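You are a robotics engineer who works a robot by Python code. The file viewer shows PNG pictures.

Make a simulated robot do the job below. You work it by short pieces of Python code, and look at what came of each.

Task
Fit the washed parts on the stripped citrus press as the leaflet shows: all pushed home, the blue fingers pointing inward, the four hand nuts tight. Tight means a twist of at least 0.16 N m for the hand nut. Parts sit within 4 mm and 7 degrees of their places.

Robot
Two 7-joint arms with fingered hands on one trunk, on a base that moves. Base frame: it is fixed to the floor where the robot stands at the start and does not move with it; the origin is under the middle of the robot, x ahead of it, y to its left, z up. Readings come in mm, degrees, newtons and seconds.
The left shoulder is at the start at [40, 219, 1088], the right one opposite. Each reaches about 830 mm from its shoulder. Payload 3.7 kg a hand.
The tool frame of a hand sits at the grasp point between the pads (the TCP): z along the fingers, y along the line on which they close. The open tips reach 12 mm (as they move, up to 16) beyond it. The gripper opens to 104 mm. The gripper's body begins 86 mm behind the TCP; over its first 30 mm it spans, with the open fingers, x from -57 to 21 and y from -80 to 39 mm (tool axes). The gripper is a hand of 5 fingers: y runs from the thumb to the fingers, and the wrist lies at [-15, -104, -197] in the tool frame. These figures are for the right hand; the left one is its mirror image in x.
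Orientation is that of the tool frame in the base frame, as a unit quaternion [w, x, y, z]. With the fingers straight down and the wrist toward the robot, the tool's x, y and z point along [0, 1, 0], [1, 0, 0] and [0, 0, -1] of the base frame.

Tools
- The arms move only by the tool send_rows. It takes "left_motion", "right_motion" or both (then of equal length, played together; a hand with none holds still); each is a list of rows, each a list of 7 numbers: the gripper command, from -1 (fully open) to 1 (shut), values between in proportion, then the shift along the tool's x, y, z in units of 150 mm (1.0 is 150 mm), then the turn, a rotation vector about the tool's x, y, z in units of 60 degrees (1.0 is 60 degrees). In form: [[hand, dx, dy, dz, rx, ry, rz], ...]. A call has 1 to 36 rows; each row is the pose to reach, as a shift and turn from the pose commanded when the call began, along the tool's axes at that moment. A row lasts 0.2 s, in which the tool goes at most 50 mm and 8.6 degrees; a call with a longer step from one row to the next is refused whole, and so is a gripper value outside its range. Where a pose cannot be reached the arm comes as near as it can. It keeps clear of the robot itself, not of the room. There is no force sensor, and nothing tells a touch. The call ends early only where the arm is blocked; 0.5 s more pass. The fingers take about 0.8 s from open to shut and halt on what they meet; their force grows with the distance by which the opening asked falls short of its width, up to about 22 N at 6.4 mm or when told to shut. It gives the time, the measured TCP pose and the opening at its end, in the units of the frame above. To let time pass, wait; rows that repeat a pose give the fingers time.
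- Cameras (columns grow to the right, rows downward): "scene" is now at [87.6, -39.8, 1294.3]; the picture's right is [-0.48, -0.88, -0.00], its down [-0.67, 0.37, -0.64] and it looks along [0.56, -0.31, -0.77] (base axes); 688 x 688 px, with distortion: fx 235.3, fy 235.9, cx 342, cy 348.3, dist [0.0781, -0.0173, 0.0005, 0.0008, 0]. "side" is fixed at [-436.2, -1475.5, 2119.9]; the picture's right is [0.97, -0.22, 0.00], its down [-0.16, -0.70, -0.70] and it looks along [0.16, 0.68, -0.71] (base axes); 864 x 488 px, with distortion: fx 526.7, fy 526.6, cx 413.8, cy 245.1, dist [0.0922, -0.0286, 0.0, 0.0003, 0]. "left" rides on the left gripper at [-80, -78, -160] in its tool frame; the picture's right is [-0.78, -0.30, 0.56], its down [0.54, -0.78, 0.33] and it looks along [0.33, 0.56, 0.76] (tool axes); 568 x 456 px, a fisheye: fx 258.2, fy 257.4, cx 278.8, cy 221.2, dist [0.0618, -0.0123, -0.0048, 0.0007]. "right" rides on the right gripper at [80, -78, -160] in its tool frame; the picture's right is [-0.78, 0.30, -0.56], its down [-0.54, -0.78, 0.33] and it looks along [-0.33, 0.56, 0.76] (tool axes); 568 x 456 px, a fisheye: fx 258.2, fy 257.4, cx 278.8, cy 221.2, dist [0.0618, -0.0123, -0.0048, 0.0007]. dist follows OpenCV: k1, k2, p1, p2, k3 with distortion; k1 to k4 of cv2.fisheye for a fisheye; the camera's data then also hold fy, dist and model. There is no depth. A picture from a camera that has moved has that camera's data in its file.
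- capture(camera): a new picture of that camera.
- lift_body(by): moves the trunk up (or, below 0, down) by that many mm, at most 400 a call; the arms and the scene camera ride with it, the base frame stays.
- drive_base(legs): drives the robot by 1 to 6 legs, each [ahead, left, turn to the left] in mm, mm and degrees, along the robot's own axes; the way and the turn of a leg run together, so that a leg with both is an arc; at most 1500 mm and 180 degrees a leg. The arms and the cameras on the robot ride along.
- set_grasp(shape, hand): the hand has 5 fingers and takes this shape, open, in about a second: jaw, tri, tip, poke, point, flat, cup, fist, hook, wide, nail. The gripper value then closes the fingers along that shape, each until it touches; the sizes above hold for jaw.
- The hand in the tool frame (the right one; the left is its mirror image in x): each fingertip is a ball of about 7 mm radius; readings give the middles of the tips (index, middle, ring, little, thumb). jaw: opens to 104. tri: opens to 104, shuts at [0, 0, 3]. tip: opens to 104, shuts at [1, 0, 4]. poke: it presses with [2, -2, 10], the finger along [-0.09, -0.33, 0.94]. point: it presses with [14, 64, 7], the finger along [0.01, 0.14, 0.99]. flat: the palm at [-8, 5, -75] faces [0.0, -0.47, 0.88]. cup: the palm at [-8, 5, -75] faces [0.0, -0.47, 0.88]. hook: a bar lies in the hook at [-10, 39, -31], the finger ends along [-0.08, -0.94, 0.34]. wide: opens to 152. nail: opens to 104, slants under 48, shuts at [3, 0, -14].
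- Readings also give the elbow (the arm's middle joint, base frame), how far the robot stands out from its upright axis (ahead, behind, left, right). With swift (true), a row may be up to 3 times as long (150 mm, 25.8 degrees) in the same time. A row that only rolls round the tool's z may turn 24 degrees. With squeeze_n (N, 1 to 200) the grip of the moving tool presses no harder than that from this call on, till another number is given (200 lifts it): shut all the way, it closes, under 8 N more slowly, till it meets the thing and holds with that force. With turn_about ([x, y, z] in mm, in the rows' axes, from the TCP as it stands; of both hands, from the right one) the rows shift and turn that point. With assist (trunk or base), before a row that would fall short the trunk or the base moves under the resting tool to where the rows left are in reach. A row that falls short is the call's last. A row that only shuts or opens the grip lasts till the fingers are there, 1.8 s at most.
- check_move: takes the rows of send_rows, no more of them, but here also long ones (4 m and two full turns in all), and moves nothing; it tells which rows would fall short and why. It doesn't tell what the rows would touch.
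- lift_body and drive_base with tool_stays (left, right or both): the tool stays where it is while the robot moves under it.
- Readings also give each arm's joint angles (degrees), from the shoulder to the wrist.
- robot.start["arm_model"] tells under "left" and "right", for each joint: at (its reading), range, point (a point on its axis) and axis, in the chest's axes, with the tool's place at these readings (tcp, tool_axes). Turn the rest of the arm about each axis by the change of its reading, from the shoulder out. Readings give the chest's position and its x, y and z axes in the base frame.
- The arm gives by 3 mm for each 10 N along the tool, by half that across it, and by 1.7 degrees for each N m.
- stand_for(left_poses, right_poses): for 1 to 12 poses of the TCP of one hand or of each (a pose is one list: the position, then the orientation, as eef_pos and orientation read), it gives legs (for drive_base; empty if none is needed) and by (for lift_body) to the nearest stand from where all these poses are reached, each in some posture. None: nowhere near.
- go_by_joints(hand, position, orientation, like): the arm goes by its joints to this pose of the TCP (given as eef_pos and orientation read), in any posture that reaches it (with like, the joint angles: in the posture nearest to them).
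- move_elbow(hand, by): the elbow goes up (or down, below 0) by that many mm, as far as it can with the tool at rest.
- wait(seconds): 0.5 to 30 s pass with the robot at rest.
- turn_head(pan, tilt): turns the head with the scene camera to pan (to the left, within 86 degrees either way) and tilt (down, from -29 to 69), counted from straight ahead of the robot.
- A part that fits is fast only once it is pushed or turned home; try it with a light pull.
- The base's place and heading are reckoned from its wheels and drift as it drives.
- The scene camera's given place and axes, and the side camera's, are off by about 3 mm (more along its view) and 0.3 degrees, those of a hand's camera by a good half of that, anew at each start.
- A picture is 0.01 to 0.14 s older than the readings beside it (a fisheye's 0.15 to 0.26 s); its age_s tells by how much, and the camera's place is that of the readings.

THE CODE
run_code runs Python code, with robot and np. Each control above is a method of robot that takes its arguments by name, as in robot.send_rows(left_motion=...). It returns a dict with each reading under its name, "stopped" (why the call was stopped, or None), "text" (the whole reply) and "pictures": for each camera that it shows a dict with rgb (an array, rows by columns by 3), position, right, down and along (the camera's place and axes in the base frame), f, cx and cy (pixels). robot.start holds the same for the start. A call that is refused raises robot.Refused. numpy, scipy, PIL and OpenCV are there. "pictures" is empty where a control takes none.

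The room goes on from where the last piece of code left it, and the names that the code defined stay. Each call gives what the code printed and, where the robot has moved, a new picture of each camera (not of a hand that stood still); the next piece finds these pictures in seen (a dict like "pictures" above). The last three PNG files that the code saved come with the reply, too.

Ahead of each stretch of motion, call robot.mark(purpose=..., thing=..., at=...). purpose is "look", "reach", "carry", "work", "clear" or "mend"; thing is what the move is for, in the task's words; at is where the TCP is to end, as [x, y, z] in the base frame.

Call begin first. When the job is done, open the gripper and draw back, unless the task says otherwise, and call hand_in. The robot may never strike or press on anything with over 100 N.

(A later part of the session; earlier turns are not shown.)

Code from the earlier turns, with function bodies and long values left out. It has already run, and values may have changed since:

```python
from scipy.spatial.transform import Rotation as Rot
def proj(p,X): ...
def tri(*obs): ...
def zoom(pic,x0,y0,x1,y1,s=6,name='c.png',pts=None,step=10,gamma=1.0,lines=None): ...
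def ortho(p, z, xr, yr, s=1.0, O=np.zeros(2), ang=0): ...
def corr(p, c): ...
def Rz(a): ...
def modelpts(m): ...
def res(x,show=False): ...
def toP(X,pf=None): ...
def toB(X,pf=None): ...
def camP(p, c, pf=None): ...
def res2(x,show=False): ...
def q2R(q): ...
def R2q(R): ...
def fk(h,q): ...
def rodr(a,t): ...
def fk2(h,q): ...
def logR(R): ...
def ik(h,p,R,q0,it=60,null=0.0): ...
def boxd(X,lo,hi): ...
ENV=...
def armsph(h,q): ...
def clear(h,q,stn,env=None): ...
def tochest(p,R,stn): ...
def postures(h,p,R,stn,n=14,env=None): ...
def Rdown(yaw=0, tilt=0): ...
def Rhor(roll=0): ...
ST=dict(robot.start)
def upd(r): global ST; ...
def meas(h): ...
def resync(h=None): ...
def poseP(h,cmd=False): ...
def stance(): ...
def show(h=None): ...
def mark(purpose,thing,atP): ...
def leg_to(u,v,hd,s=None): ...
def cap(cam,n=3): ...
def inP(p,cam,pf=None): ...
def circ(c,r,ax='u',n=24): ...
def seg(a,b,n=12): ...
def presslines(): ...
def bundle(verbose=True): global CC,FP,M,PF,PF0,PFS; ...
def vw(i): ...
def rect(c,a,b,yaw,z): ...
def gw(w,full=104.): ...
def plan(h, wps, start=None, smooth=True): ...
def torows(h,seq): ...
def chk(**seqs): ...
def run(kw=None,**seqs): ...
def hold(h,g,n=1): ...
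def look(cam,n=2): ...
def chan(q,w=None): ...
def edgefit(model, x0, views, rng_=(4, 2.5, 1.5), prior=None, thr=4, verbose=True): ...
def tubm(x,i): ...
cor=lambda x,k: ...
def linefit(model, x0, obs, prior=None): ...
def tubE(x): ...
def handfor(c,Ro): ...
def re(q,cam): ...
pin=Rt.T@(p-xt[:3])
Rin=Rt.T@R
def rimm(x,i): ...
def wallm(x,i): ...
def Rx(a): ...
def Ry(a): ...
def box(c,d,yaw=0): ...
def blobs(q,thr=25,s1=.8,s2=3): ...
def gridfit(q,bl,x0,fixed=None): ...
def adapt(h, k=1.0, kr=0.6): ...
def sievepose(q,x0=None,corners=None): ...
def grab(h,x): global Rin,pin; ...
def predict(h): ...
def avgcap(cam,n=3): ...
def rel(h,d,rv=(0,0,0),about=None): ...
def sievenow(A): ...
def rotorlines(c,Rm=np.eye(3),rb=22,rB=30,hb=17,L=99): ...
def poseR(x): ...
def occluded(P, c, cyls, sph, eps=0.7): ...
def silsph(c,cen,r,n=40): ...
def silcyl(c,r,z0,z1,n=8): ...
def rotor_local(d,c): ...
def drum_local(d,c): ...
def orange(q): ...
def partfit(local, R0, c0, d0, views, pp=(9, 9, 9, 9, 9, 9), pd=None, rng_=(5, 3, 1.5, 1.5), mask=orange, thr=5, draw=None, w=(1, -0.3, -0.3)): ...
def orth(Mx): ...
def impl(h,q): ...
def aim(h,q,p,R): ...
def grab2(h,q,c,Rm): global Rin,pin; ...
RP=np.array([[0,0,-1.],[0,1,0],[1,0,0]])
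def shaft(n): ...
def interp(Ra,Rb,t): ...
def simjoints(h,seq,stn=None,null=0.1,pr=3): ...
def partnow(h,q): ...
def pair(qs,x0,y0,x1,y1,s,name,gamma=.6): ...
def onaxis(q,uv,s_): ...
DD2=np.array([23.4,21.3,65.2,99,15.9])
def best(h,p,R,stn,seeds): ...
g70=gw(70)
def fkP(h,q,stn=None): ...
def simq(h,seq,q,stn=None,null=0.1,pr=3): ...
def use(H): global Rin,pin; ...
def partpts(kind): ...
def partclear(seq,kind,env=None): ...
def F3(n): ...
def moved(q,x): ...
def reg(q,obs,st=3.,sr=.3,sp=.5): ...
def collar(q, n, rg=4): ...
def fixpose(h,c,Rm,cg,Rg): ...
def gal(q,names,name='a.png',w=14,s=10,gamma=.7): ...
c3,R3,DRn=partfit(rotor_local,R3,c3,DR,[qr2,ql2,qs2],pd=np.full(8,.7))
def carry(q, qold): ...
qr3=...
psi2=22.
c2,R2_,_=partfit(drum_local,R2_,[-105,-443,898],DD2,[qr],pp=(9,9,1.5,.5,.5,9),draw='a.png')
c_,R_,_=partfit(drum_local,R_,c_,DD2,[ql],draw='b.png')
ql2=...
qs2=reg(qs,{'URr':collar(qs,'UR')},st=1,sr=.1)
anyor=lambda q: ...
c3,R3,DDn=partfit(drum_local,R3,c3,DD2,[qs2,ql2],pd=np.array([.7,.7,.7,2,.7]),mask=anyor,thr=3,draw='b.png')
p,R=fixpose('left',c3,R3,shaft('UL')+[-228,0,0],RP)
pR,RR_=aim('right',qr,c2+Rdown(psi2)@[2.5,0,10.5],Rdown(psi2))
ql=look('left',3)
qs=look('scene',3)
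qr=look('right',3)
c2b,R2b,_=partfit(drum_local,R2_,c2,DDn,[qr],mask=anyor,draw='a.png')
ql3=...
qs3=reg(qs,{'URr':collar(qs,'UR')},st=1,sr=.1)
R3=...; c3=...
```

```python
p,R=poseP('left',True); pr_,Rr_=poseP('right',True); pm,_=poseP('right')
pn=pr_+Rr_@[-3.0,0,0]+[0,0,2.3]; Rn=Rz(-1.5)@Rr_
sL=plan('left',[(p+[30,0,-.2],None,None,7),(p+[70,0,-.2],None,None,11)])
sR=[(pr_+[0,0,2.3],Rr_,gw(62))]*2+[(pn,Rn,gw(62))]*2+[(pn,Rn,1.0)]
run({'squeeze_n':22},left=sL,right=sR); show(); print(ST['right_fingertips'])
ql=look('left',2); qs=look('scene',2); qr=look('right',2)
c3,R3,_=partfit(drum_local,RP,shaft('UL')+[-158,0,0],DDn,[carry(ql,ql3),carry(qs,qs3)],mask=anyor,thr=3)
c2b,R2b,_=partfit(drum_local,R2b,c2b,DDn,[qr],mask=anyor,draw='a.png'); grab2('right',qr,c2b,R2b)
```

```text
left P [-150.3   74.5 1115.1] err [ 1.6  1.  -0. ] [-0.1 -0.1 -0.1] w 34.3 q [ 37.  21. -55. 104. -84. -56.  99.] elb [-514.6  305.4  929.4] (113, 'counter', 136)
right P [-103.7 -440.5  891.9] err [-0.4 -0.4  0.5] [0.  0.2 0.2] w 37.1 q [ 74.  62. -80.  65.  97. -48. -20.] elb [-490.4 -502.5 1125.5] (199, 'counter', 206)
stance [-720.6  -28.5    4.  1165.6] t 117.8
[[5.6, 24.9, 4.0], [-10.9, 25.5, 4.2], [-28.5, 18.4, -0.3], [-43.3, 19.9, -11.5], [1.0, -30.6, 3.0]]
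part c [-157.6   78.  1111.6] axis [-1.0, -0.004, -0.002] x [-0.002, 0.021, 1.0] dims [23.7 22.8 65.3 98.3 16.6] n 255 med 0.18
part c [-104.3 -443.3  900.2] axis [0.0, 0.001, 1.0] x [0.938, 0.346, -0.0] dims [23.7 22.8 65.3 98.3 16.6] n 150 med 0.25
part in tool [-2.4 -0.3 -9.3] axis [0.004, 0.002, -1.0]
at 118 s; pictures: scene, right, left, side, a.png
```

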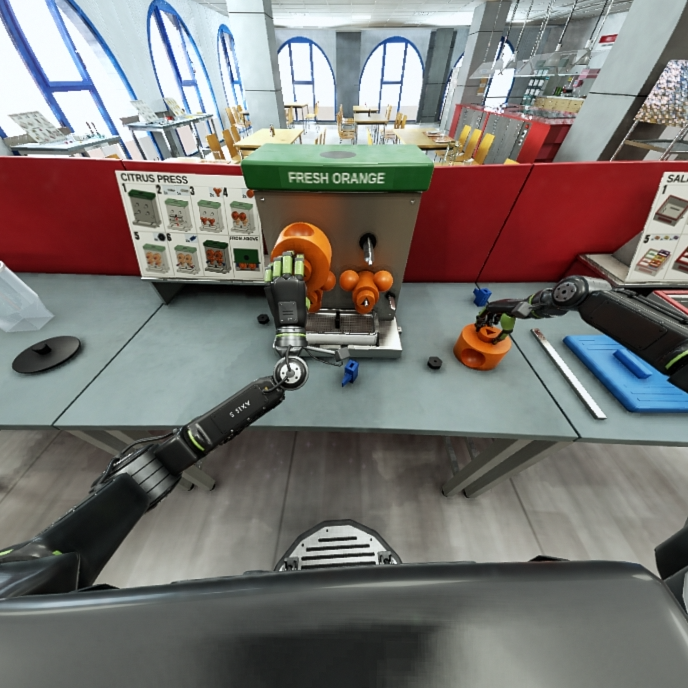

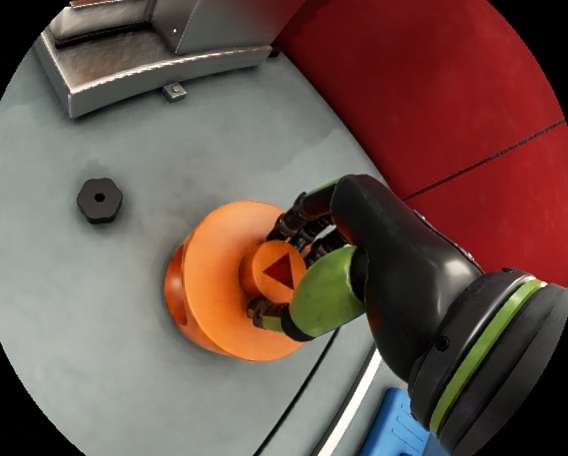

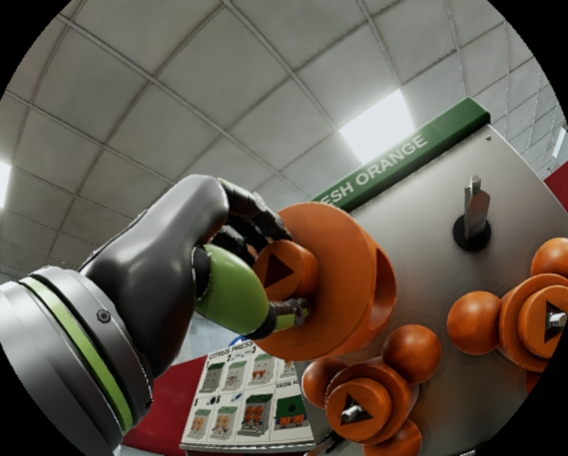

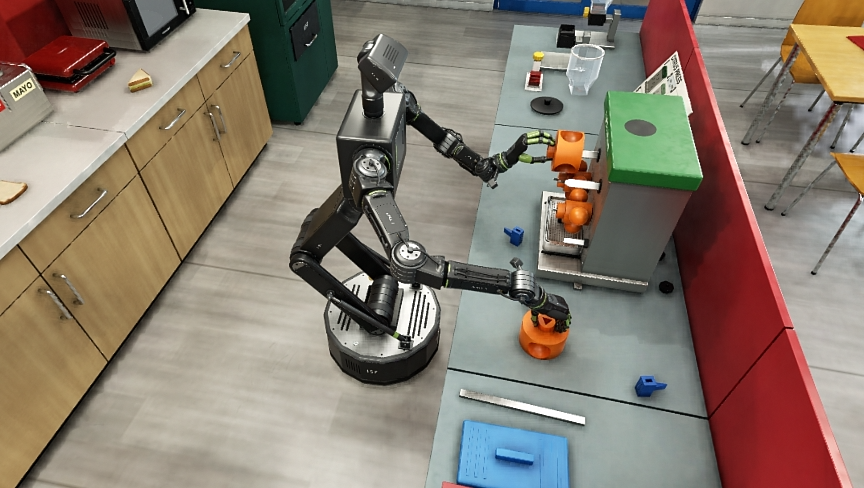

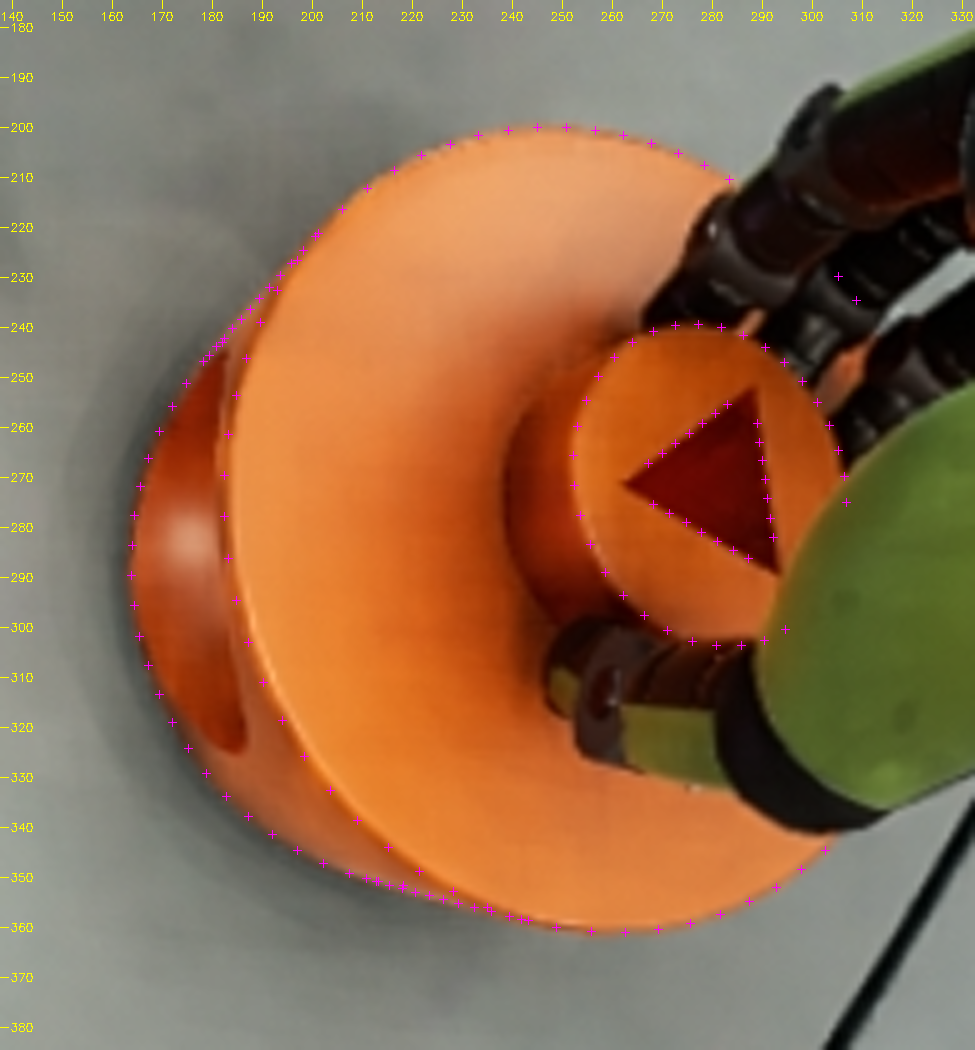

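```python
p,R=poseP('left',True); pr_,Rr_=poseP('right',True)
run(left=plan('left',[(p+[44,0,0],None,None,15),(p+[60.5,0,0],None,None,5)]),right=plan('right',[(pr_+[0,0,25],None,None,10),(pr_+[-25,10,90],None,None,20)])); show()
ql=look('left',3); qs=look('scene',3); qr=look('right',3)
c3,R3,_=partfit(drum_local,RP,shaft('UL')+[-103,0,0],DDn,[carry(ql,ql3),carry(qs,qs3)],mask=anyor,thr=3)
partfit(rotor_local,RP,shaft('LL')+[-103,0,0],DRn,[carry(ql,ql3)])
c_,R_=partnow('right',qr); c_,R_,_=partfit(drum_local,R_,c_,DDn,[qr],mask=anyor); grab2('right',qr,c_,R_); HR=(pin,Rin)
zoom(ql,220,190,360,330,7,'b.png',gamma=.7)
```

```text
left P [ -95.9   74.8 1115.2] err [-4.4  1.4  0.1] [0.  0.3 0.2] w 34.5 q [ 43.  17. -54.  91. -85. -53. 106.] elb [-489.1  285.1  948.4] (108, 'shL', 86)
right P [-128.5 -429.5  980.7] err [-0.1  0.5 -0.7] [0.  0.2 0.2] w 33.4 q [ 84.  68. -79.  76.  93. -58. -11.] elb [-513.  -514.7 1157.1] (200, 'rotR', 254)
stance [-722.9  -27.4    4.  1164.9] t 119.9
part c [-103.9   78.7 1110.8] axis [-1.0, -0.007, -0.001] x [-0.001, 0.035, 0.999] dims [23.7 22.8 65.3 98.3 16.6] n 244 med 0.31
part c [-104.    78.8  997.7] axis [-1.0, -0.003, 0.004] x [0.004, 0.006, 1.0] dims [23.5 21.2 36.  99.5 52.3 61.4 28.1 16.5] n 140 med 0.28
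part c [-129.2 -433.6  989.2] axis [0.011, -0.006, 1.0] x [0.935, 0.353, -0.008] dims [23.7 22.8 65.3 98.3 16.6] n 149 med 0.22
part in tool [-3.4 -0.2 -8.6] axis [-0.006, 0.012, -1.0]
at 120 s; pictures: scene, right, left, side, b.png
```

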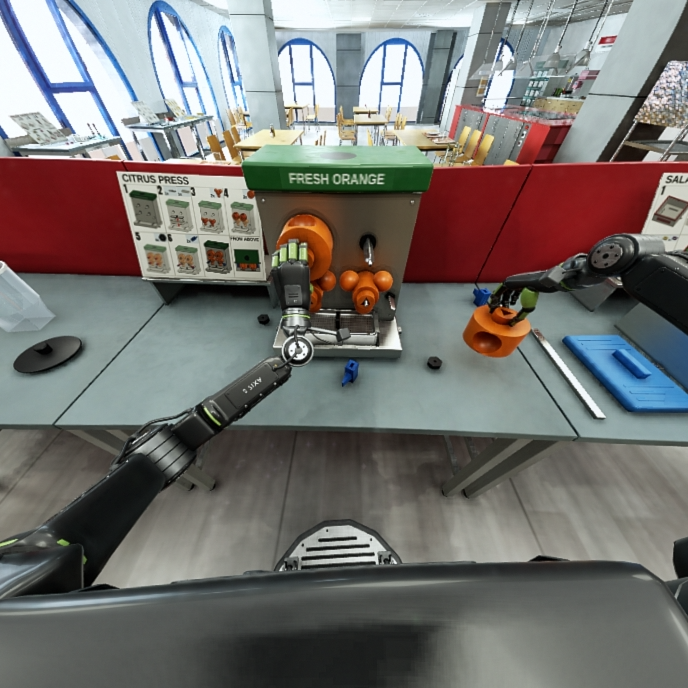

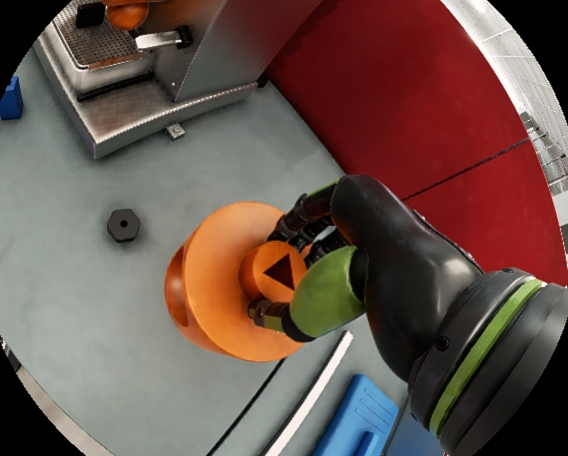

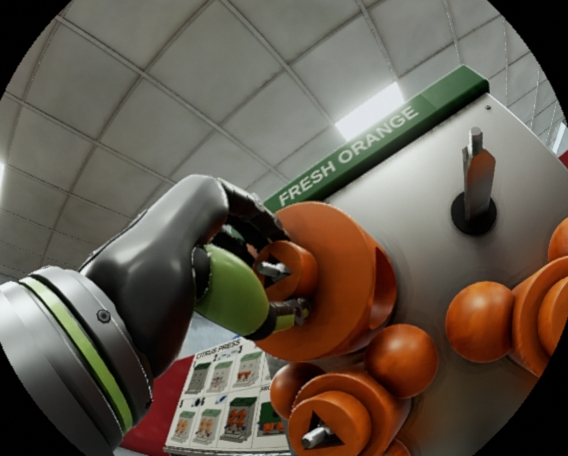

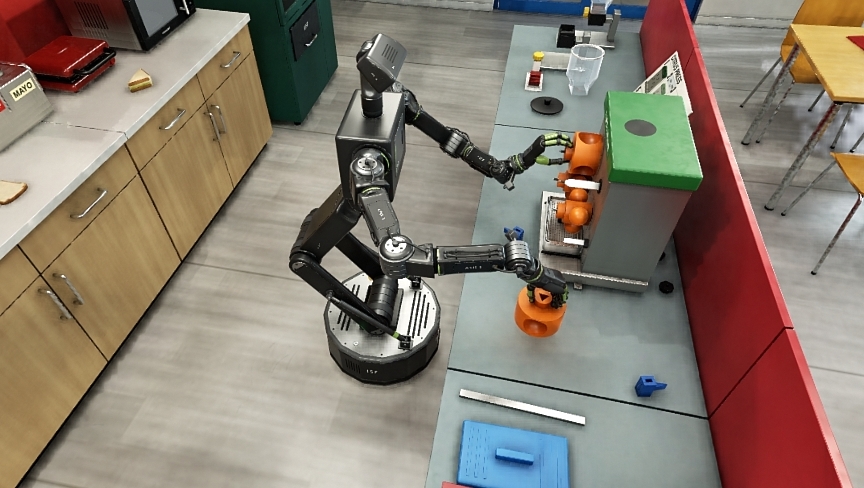

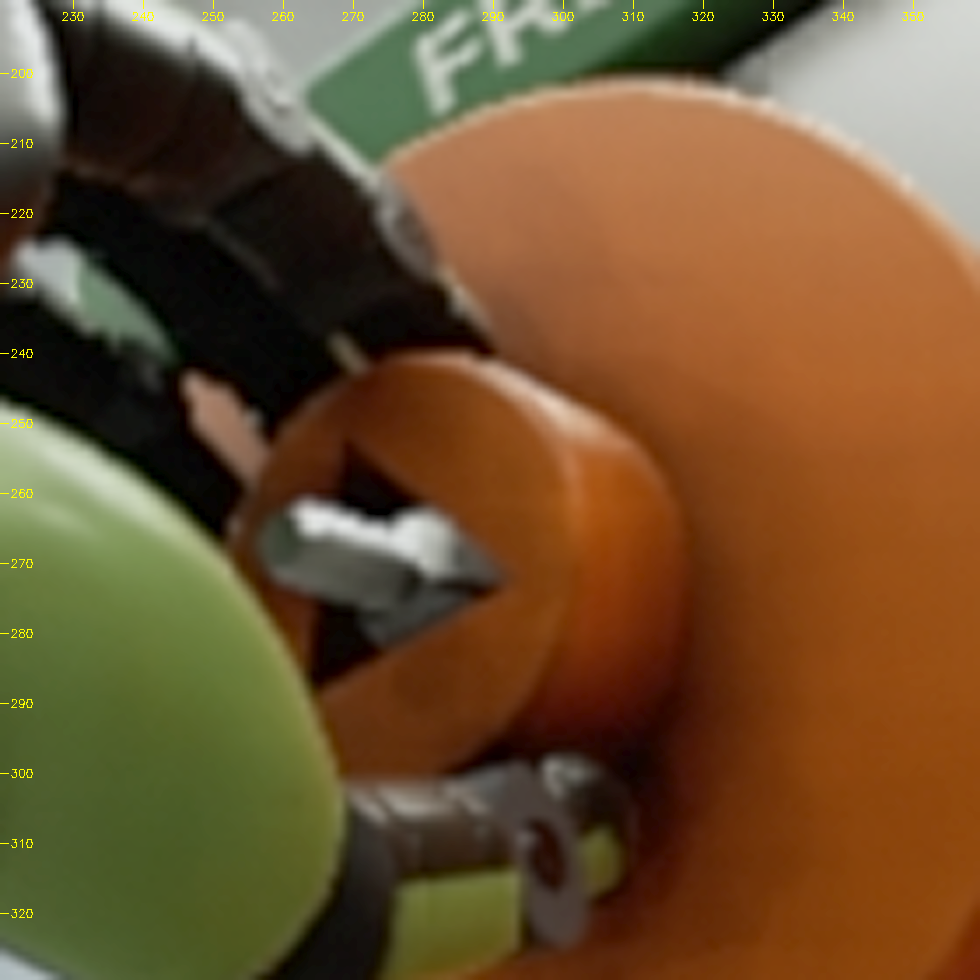

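```python
ENV['drumL']=((-104,13,1046),(3,144,1177))
p,R=poseP('left',True)
use(HR); pt,Rt=handfor(shaft('UR')+[-252,-2,3],Rot.from_rotvec(np.radians([0,-1.5,0])).as_matrix()@RP); print(pt)
p0,R0=poseP('right',True); Rm_=R0@Rot.from_rotvec(.5*logR(R0.T@Rt)).as_matrix()
sR=plan('right',[((-245,-255,1040),Rm_,None,30,6),(pt,Rt,None,30,6)])
partclear(sR,'drum'); simjoints('right',sR,pr=2)
g60=gw(60)
sL=plan('left',[(p+[-75,0,0],None,None,25),((-190,210,1060),Rdown(-15,50),g60,40),((-110,310,960),Rdown(-30),None,40)],start=(p+[-5,0,0],R,g70))
simjoints('left',sL,pr=2)
```

```text
[-243.4  -77.  1115.4]
[('counter', 93), ('counter', 96), ('counter', 99), ('counter', 103), ('rotR', 104), ('rotR', 88), ('rotR', 73), ('rotR', 62), ('rotR', 50), ('rotR', 40), ('rotR', 44), ('shR', 37), ('shR', 30), ('shR', 29), ('shR', 37), ('shR', 35), ('shR', 33)]
0 [ 82.  74. -79.  88.  88. -51.  -2.] 0.0 (203, 'rotR', 254)
2 [ 78.  82. -78. 109.  69. -39.  21.] 0.0 (205, 'rotR', 261)
4 [ 72.  87. -77. 125.  36. -35.  54.] 0.0 (206, 'rotR', 269)
6 [ 65.  87. -78. 138.   1. -44.  83.] 0.0 (181, 'counter', 262)
8 [ 59.  79. -79. 143. -22. -61.  93.] 19.1 (155, 'counter', 238)
10 [ 53.  66. -78. 143. -38. -75.  90.] 10.2 (118, 'counter', 216)
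12 [ 47.  51. -77. 139. -55. -81.  85.] 0.0 (100, 'counter', 194)
14 [ 43.  38. -75. 130. -71. -81.  83.] 0.0 (111, 'counter', 155)
16 [ 39.  31. -72. 125. -80. -79.  83.] 0.0 (121, 'counter', 138)
0 [ 40.  18. -54.  96. -85. -55. 103.] 0.0 (109, 'shL', 109)
2 [ 35.  22. -54. 108. -81. -55.  96.] 0.0 (115, 'counter', 141)
4 [ 32.  33. -48. 120. -57. -49.  84.] 0.0 (147, 'counter', 172)
6 [ 35.  49. -45. 126. -27. -44.  77.] 0.0 (189, 'rotL', 206)
8 [ 45.  64. -50. 124.   2. -35.  70.] 0.0 (211, 'rotL', 220)
10 [ 65.  67. -66. 113.  37. -30.  45.] 0.0 (207, 'rotL', 207)
12 [ 79.  62. -78.  98.  73. -35.  13.] 0.0 (202, 'rotL', 189)
14 [ 82.  53. -79.  78.  90. -50. -10.] 0.0 (194, 'drumL', 174)
16 [ 82.  46. -77.  65.  93. -59. -19.] 0.0 (187, 'drumL', 160)
at 120 s; pictures: none, as the robot has not moved
```

```python
sR=plan('right',[((-232,-245,1000),Rm_,None,30,6),(pt,Rt,None,30,6)])
partclear(sR,'drum'); simjoints('right',sR,pr=2)
mark('clear','cup drum',p+[-75,0,0])
run(left=[(p+[-5,0,0],R,1.0),(p+[-5,0,0],R,g70)]); show('left')
r=chk(left=sL+[sL[-1]]*(len(sR)+2-len(sL)),right=[(p0,R0,1.0)]*2+sR)
```

```text
[('counter', 88), ('counter', 86), ('counter', 84), ('counter', 83), ('counter', 84), ('rotR', 76), ('rotR', 60), ('rotR', 47), ('rotR', 36), ('rotR', 28), ('rotR', 26), ('shR', 29), ('shR', 24), ('shR', 25), ('shR', 34), ('shR', 35), ('shR', 33)]
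0 [ 82.  73. -79.  88.  88. -50.  -2.] 0.0 (203, 'rotR', 250)
2 [ 76.  81. -79. 108.  67. -37.  22.] 0.0 (205, 'rotR', 251)
4 [ 68.  85. -77. 123.  28. -34.  60.] 0.0 (206, 'counter', 251)
6 [ 58.  83. -77. 135.  -8. -45.  88.] 0.0 (189, 'counter', 225)
8 [ 50.  74. -77. 140. -29. -62.  94.] 0.0 (151, 'counter', 207)
10 [ 46.  62. -75. 140. -43. -73.  91.] 0.0 (118, 'counter', 193)
12 [ 42.  49. -74. 136. -58. -79.  85.] 0.0 (104, 'counter', 178)
14 [ 39.  37. -72. 129. -73. -79.  83.] 0.0 (113, 'counter', 152)
16 [ 37.  31. -70. 125. -81. -77.  82.] 0.0 (118, 'counter', 137)
left P [ -97.4   73.4 1115.4] err [-1.  -0.   0.3] [ 0.2  0.  -0.1] w 75.0 q [ 42.  17. -54.  91. -86. -54. 107.] elb [-490.3  288.6  946.6] (109, 'shL', 86)
stance [-721.8  -27.3    4.  1166.2] t 121.6
check: every row is in reach
left fingertips at the last pose, as now bent (base frame): [[452.0, -34.0, 955.0], [466.0, -24.0, 955.0], [480.0, -15.0, 959.0], [492.0, -8.0, 972.0], [404.0, 42.0, 956.0]]
right fingertips at the last pose, as now bent (base frame): [[154.0, -290.0, 1139.0], [147.0, -304.0, 1140.0], [137.0, -318.0, 1132.0], [119.0, -326.0, 1134.0], [153.0, -295.0, 1084.0]]
at 122 s; pictures: scene, left, side
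```

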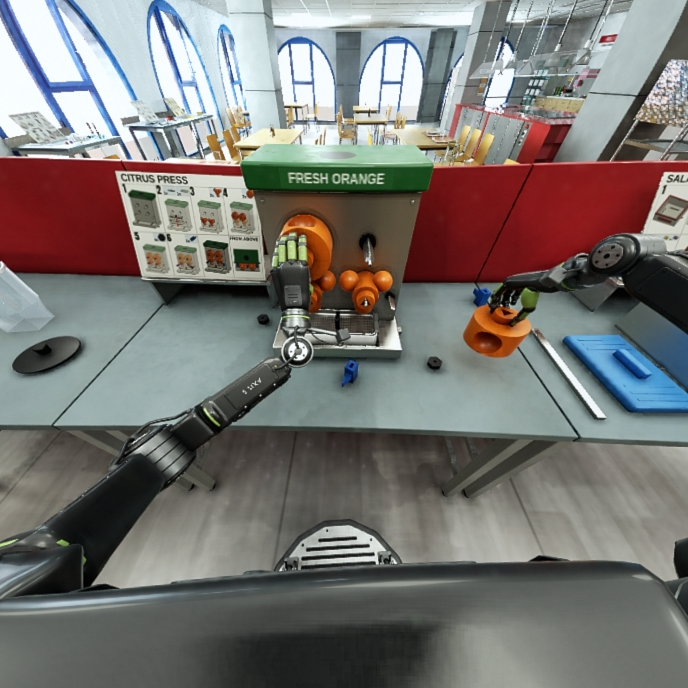

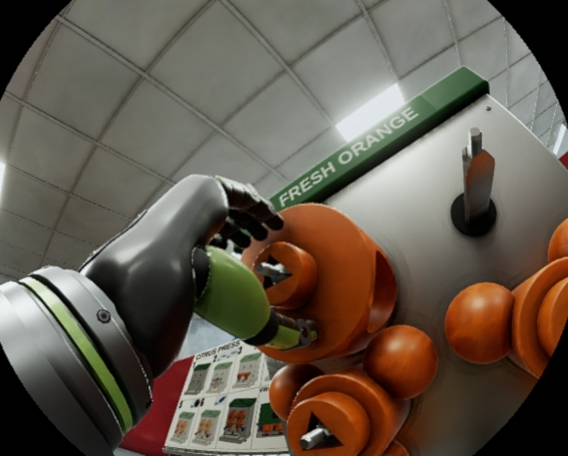

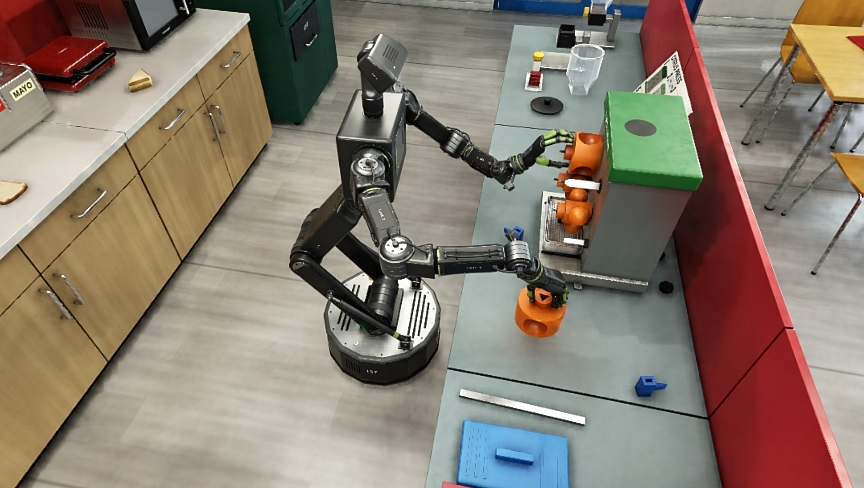

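```python
mark('carry','cup drum',pt)
run(left=sL,right=[(p0,R0,1.0)]*2+sR); show()
ql=look('left',3); qr=look('right',3); qs=look('scene',3)
c_,R_=partnow('right',qr); c_,R_,_=partfit(drum_local,R_,c_,DDn,[qr],rng_=(8,5,3,1.5,1.5),mask=anyor,thr=3,draw='b.png'); grab2('right',qr,c_,R_); HR=(pin,Rin)
gal(carry(qr,qr3),['ULt','LRt','LLt','pegRt','pegLt','scL','baseFL'],'c.png')
```

```text
left P [-111.3  310.5  959.1] err [-1.3  0.5 -0.9] [-0.3 -0.2  0. ] w 60.6 q [ 85.  47. -83.  66.  96. -56. -18.] elb [-487.4  433.4 1148.3] (187, 'drumL', 163)
right P [-243.4  -75.5 1113.7] err [-0.   1.5 -1.7] [-0.1  0.3  0.1] w 33.8 q [ 54.  34. -88. 125. -74. -92.  86.] elb [-434.1 -386.3 1003.4] (119, 'counter', 156)
stance [-720.   -23.9    4.  1165.9] t 126.6
part c [-252.8  -83.2 1111.9] axis [-1.0, -0.018, 0.02] x [0.02, 0.04, 0.999] dims [23.7 22.8 65.3 98.3 16.6] n 123 med 0.24
part in tool [-4.4 -0.9 -9. ] axis [-0.023, 0.051, -0.998]
at 127 s; pictures: scene, right, left, side, b.png, t.png, c.png
```

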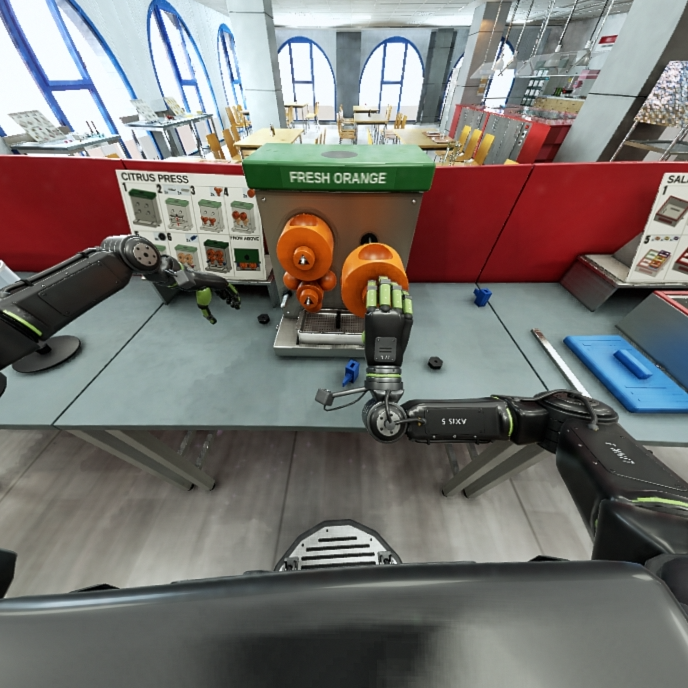

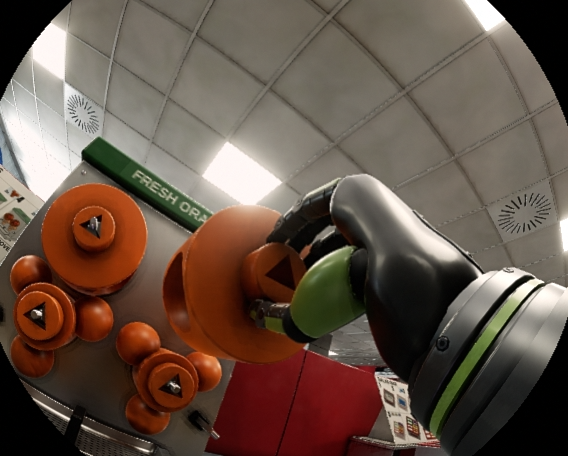

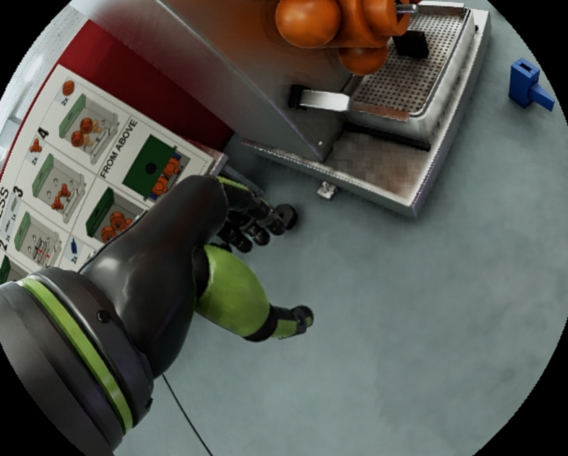

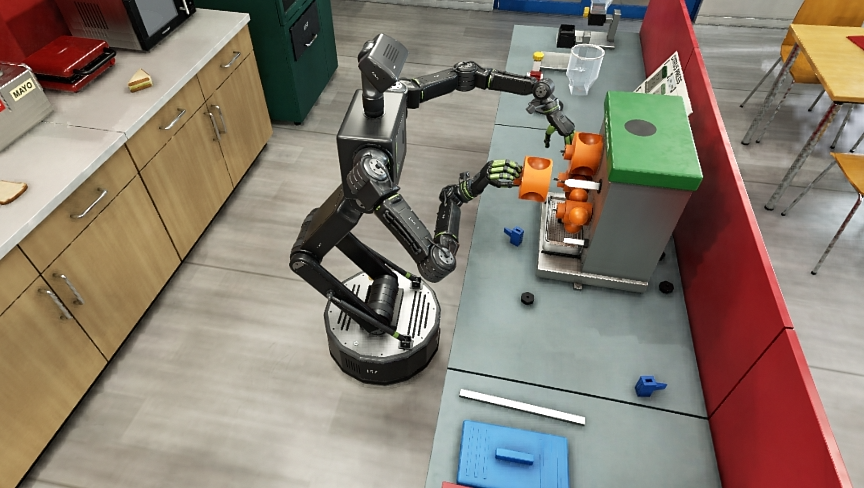

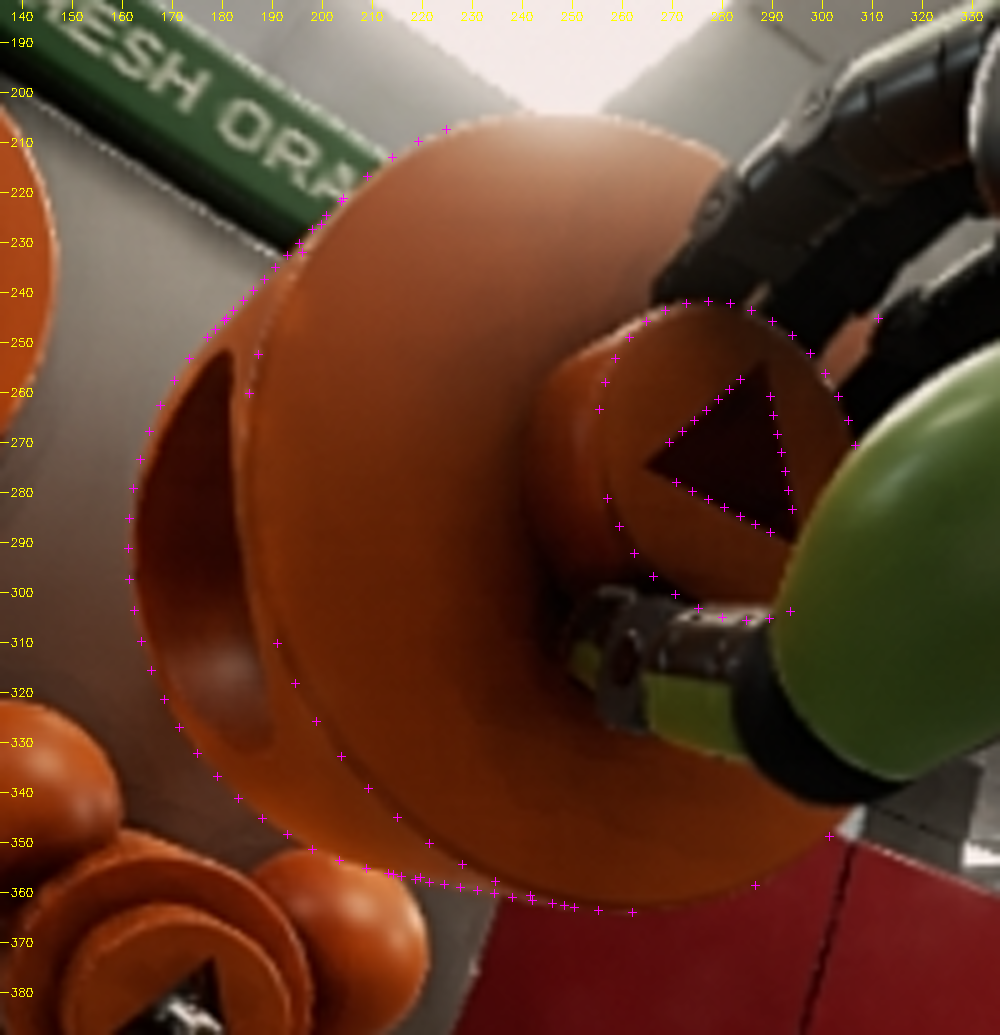

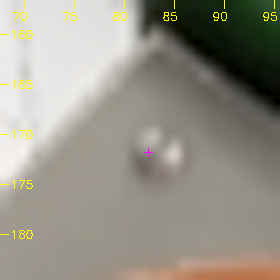

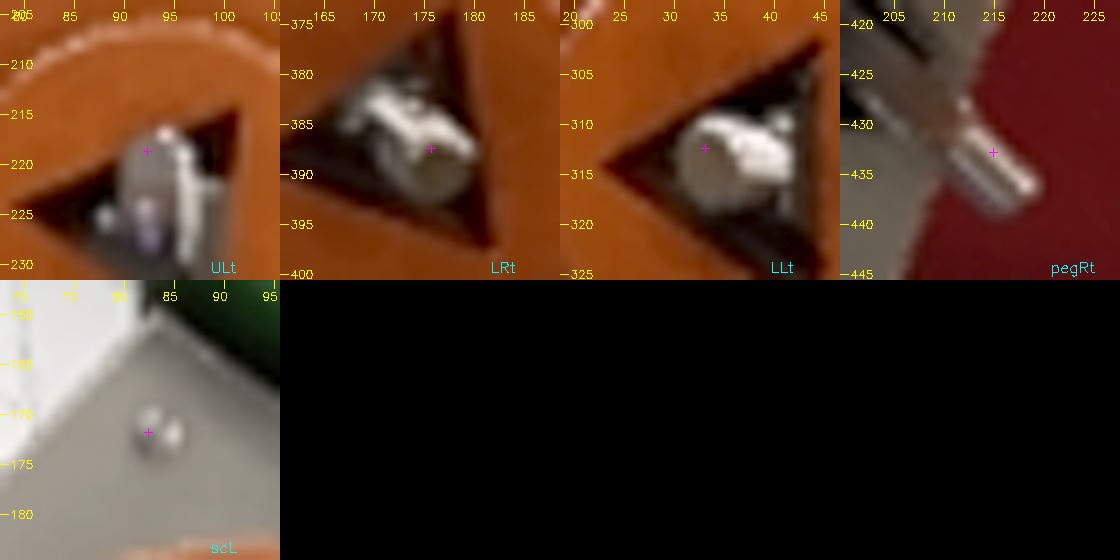

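```python
qPegL=ql
qr4=reg(qr,{'ULt':(92.8,219.7),'LRt':(176.1,389),'LLt':(33.3,314),'pegRt':(214.7,434),'scL':(83.3,172)})
qs4=carry(qs,qs3)
partfit(drum_local,RP,shaft('UL')+[-103,0,0],DDn,[qs4],mask=anyor,thr=3); partfit(drum_local,RP,shaft('UL')+[-103,0,0],DDn,[qr4],mask=anyor,thr=3); partfit(rotor_local,RP,shaft('LR')+[-103,0,0],DRn,[qr4])
for V in([qr4],[qs4],[qr4,qs4]):
    c3,R3,_=partfit(drum_local,R_,c_+[3,3,0],DDn,V,rng_=(5,3,1.5,1.5),mask=anyor,thr=3); print('   mouth',c3-99*R3[:,2])
```

```text
reg [3.5 4.2 0.3] [-0.06, 0.26, 0.01] res [[0.0, 0.1], [-0.1, -0.0], [0.1, -0.3], [0.2, 0.1], [-0.3, 0.2]]
part c [-102.6   78.1 1112. ] axis [-1.0, -0.005, 0.019] x [0.019, -0.013, 1.0] dims [23.7 22.8 65.3 98.3 16.6] n 176 med 0.12
part c [-101.6   78.2 1112.1] axis [-1.0, -0.008, 0.012] x [0.012, 0.012, 1.0] dims [23.7 22.8 65.3 98.3 16.6] n 176 med 0.27
part c [-103.5  -78.4  998.9] axis [-1.0, -0.003, 0.005] x [0.005, 0.0, 1.0] dims [23.5 21.2 36.  99.5 52.3 61.4 28.1 16.5] n 206 med 0.21
part c [-248.8  -78.9 1111.6] axis [-1.0, -0.018, 0.025] x [0.024, 0.042, 0.999] dims [23.7 22.8 65.3 98.3 16.6] n 123 med 0.24
   mouth [-149.9  -77.1 1109.2]
part c [-251.7  -79.1 1110.1] axis [-1.0, -0.018, -0.006] x [-0.01, 0.262, 0.965] dims [23.7 22.8 65.3 98.3 16.6] n 121 med 0.16
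   mouth [-152.7  -77.4 1110.7]
part c [-249.1  -78.8 1111.5] axis [-1.0, -0.016, 0.025] x [0.025, 0.039, 0.999] dims [23.7 22.8 65.3 98.3 16.6] n 237 med 0.24
   mouth [-150.1  -77.2 1109. ]
at 127 s; pictures: none, as the robot has not moved
```

```python
p,R=fixpose('right',c3,R3,shaft('UR')+[-228,0,0],RP)
mark('work','cup drum',shaft('UR')+[-93,0,0])
run(right=plan('right',[(p,R,None,8,2)])); show('right')
qr=look('right',3); qs=look('scene',3)
def regparts(q,parts,st=2.,sr=.2):
    # register a picture on the fitted rotors and drums (edge fit, camera free)
    obs={}
    for n in parts:
        loc,dm=(drum_local,DDn) if n[0]=='U' else (rotor_local,DRn); c0=shaft(n)+[-103,0,0]
        import io,contextlib
        with contextlib.redirect_stdout(io.StringIO()): c,Rm,_=partfit(loc,RP,c0,dm,[q],pp=(5,5,5,1,1,1),mask=anyor,thr=3)
        obs[tuple(c0)]=tuple(proj(q,c)[0])
    return obs
qq=carry(qr,qr4); qr5=reg(qq,regparts(qq,['UL','LL','LR']),st=1.5,sr=.15); qr5['x']=qr5['x']+qr4['x']
for V in([qr5],[qr5,carry(qs,qs3)]):
    c3,R3,_=partfit(drum_local,RP,shaft('UR')+[-228,0,0],DDn,V,rng_=(5,3,1.5,1.5),mask=anyor,thr=3); print('   mouth',c3-99*R3[:,2])
gal(qr5,['ULt','LRt','LLt','pegRt','scL'],'c.png')
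```

```text
right P [-222.1  -75.8 1115.7] err [ 0.2  1.  -0.3] [-0.4  0.3  0.1] w 33.8 q [ 55.  32. -87. 120. -74. -92.  90.] elb [-430.5 -377.2 1007.3] (144, 'counter', 145)
stance [-721.3  -24.8    4.  1163.8] t 127.9
reg [ 0.6  0.1 -0.3] [0.03, 0.03, -0.01] res [[-0.0, 0.3], [-0.0, -0.3], [0.0, 0.0]]
part c [-227.7  -77.1 1113.6] axis [-1.0, 0.004, -0.003] x [-0.003, -0.014, 1.0] dims [23.7 22.8 65.3 98.3 16.6] n 123 med 0.28
   mouth [-128.7  -77.5 1113.8]
part c [-228.2  -76.6 1113.4] axis [-1.0, 0.025, 0.001] x [0.002, 0.018, 1.0] dims [23.7 22.8 65.3 98.3 16.6] n 239 med 0.32
   mouth [-129.2  -79.  1113.3]
at 128 s; pictures: scene, right, side, t.png, c.png
```

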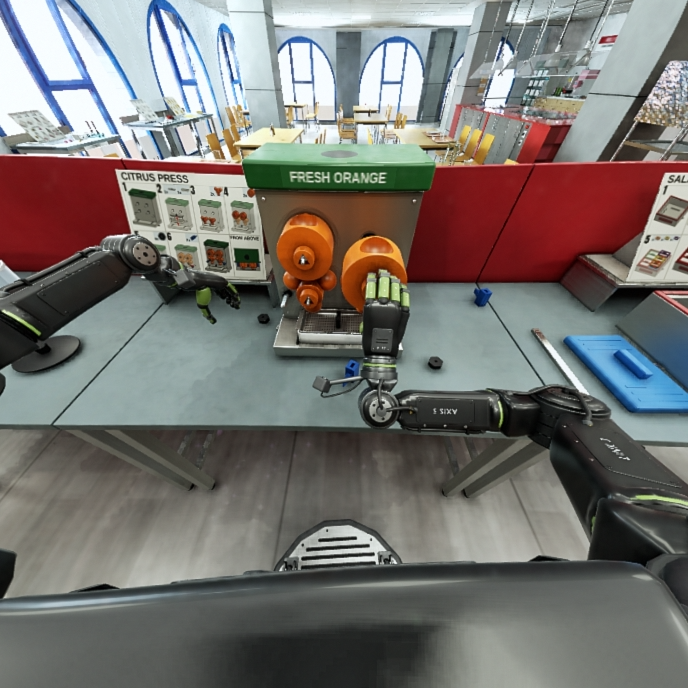

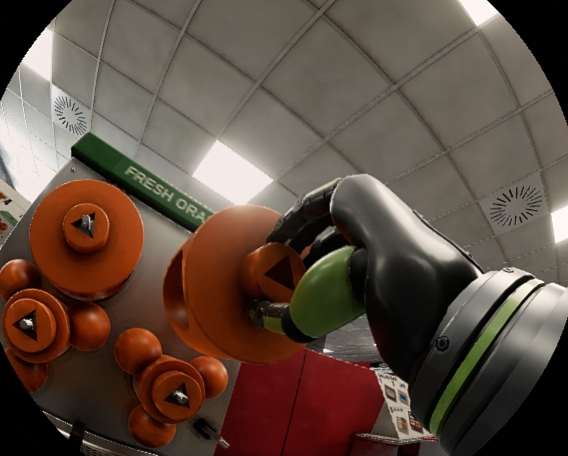

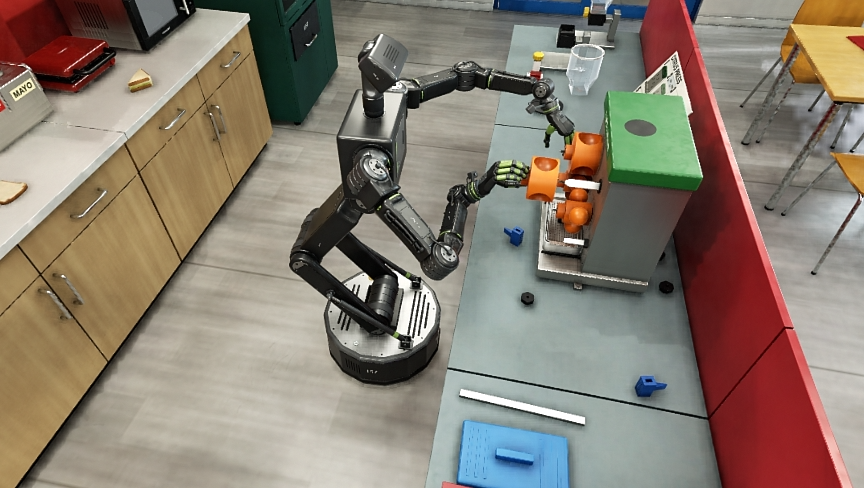

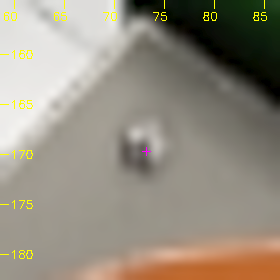

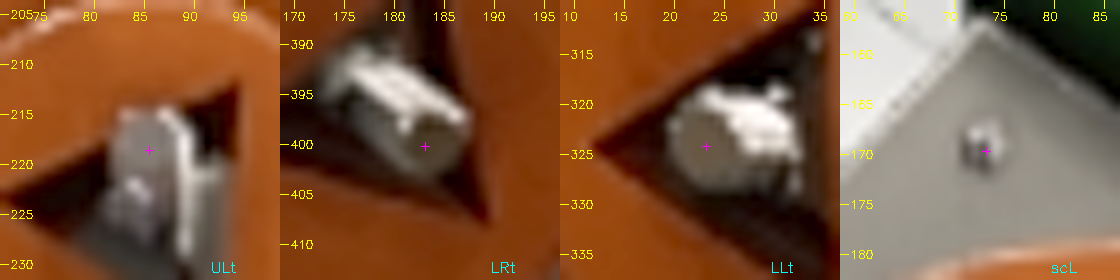

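```python
p,R=poseP('right',True); p=p+[0,-.7,-1.5]
run(right=plan('right',[(p+[6,0,0],None,None,7),(p+[30,0,0],None,None,7),(p+[70,0,0],None,None,11)])); show('right')
qr=look('right',2); c_,R_=partnow('right',qr); c_,R_,_=partfit(drum_local,R_,c_,DDn,[qr],mask=anyor,thr=3); pi_,Ri=impl('right',qr); tin=Ri.T@(c_-pi_); print(tin)
if abs(poseP('right')[0][0]-poseP('right',True)[0][0])<2.8 and abs(tin[2]+9)<1.5:
    run(right=plan('right',[(p+[114,0,0],None,None,15),(p+[130.5,0,0],None,None,5)])); show('right')
    qr=look('right',3); qs=look('scene',3); qq=carry(qr,qr4)
    for n in('UR','UL'): partfit(drum_local,RP,shaft(n)+[-103,0,0],DDn,[qq],mask=anyor,thr=3)
    zoom(qr,200,200,340,340,7,'b.png',gamma=.7)
```

```text
right P [-152.8  -76.8 1115.1] err [-0.4  0.7  0.6] [-0.3  0.2  0.1] w 33.8 q [ 58.  31. -84. 107. -70. -85.  99.] elb [-416.8 -369.9 1018.7] (152, 'counter', 141)
stance [-721.   -24.1    4.  1166.1] t 130.1
part c [-162.3  -81.6 1111.6] axis [-1.0, -0.006, -0.012] x [-0.012, -0.017, 1.0] dims [23.7 22.8 65.3 98.3 16.6] n 121 med 0.27
[-3.8 -1.3 -9.3]
right P [ -97.2  -77.5 1116.3] err [-5.3 -0.   1.8] [0.1 0.3 0.2] w 33.8 q [ 62.  28. -83.  95. -68. -80. 107.] elb [-404.  -353.6 1030.3] (149, 'shR', 86)
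stance [-723.6  -24.4    4.  1164.7] t 131.9
part c [-103.8  -77.6 1112.3] axis [-1.0, 0.022, 0.009] x [0.008, -0.024, 1.0] dims [23.7 22.8 65.3 98.3 16.6] n 123 med 0.46
part c [-103.8   79.3 1111.3] axis [-1.0, -0.005, 0.006] x [0.006, -0.001, 1.0] dims [23.7 22.8 65.3 98.3 16.6] n 146 med 0.28
at 132 s; pictures: scene, right, side, b.png
```

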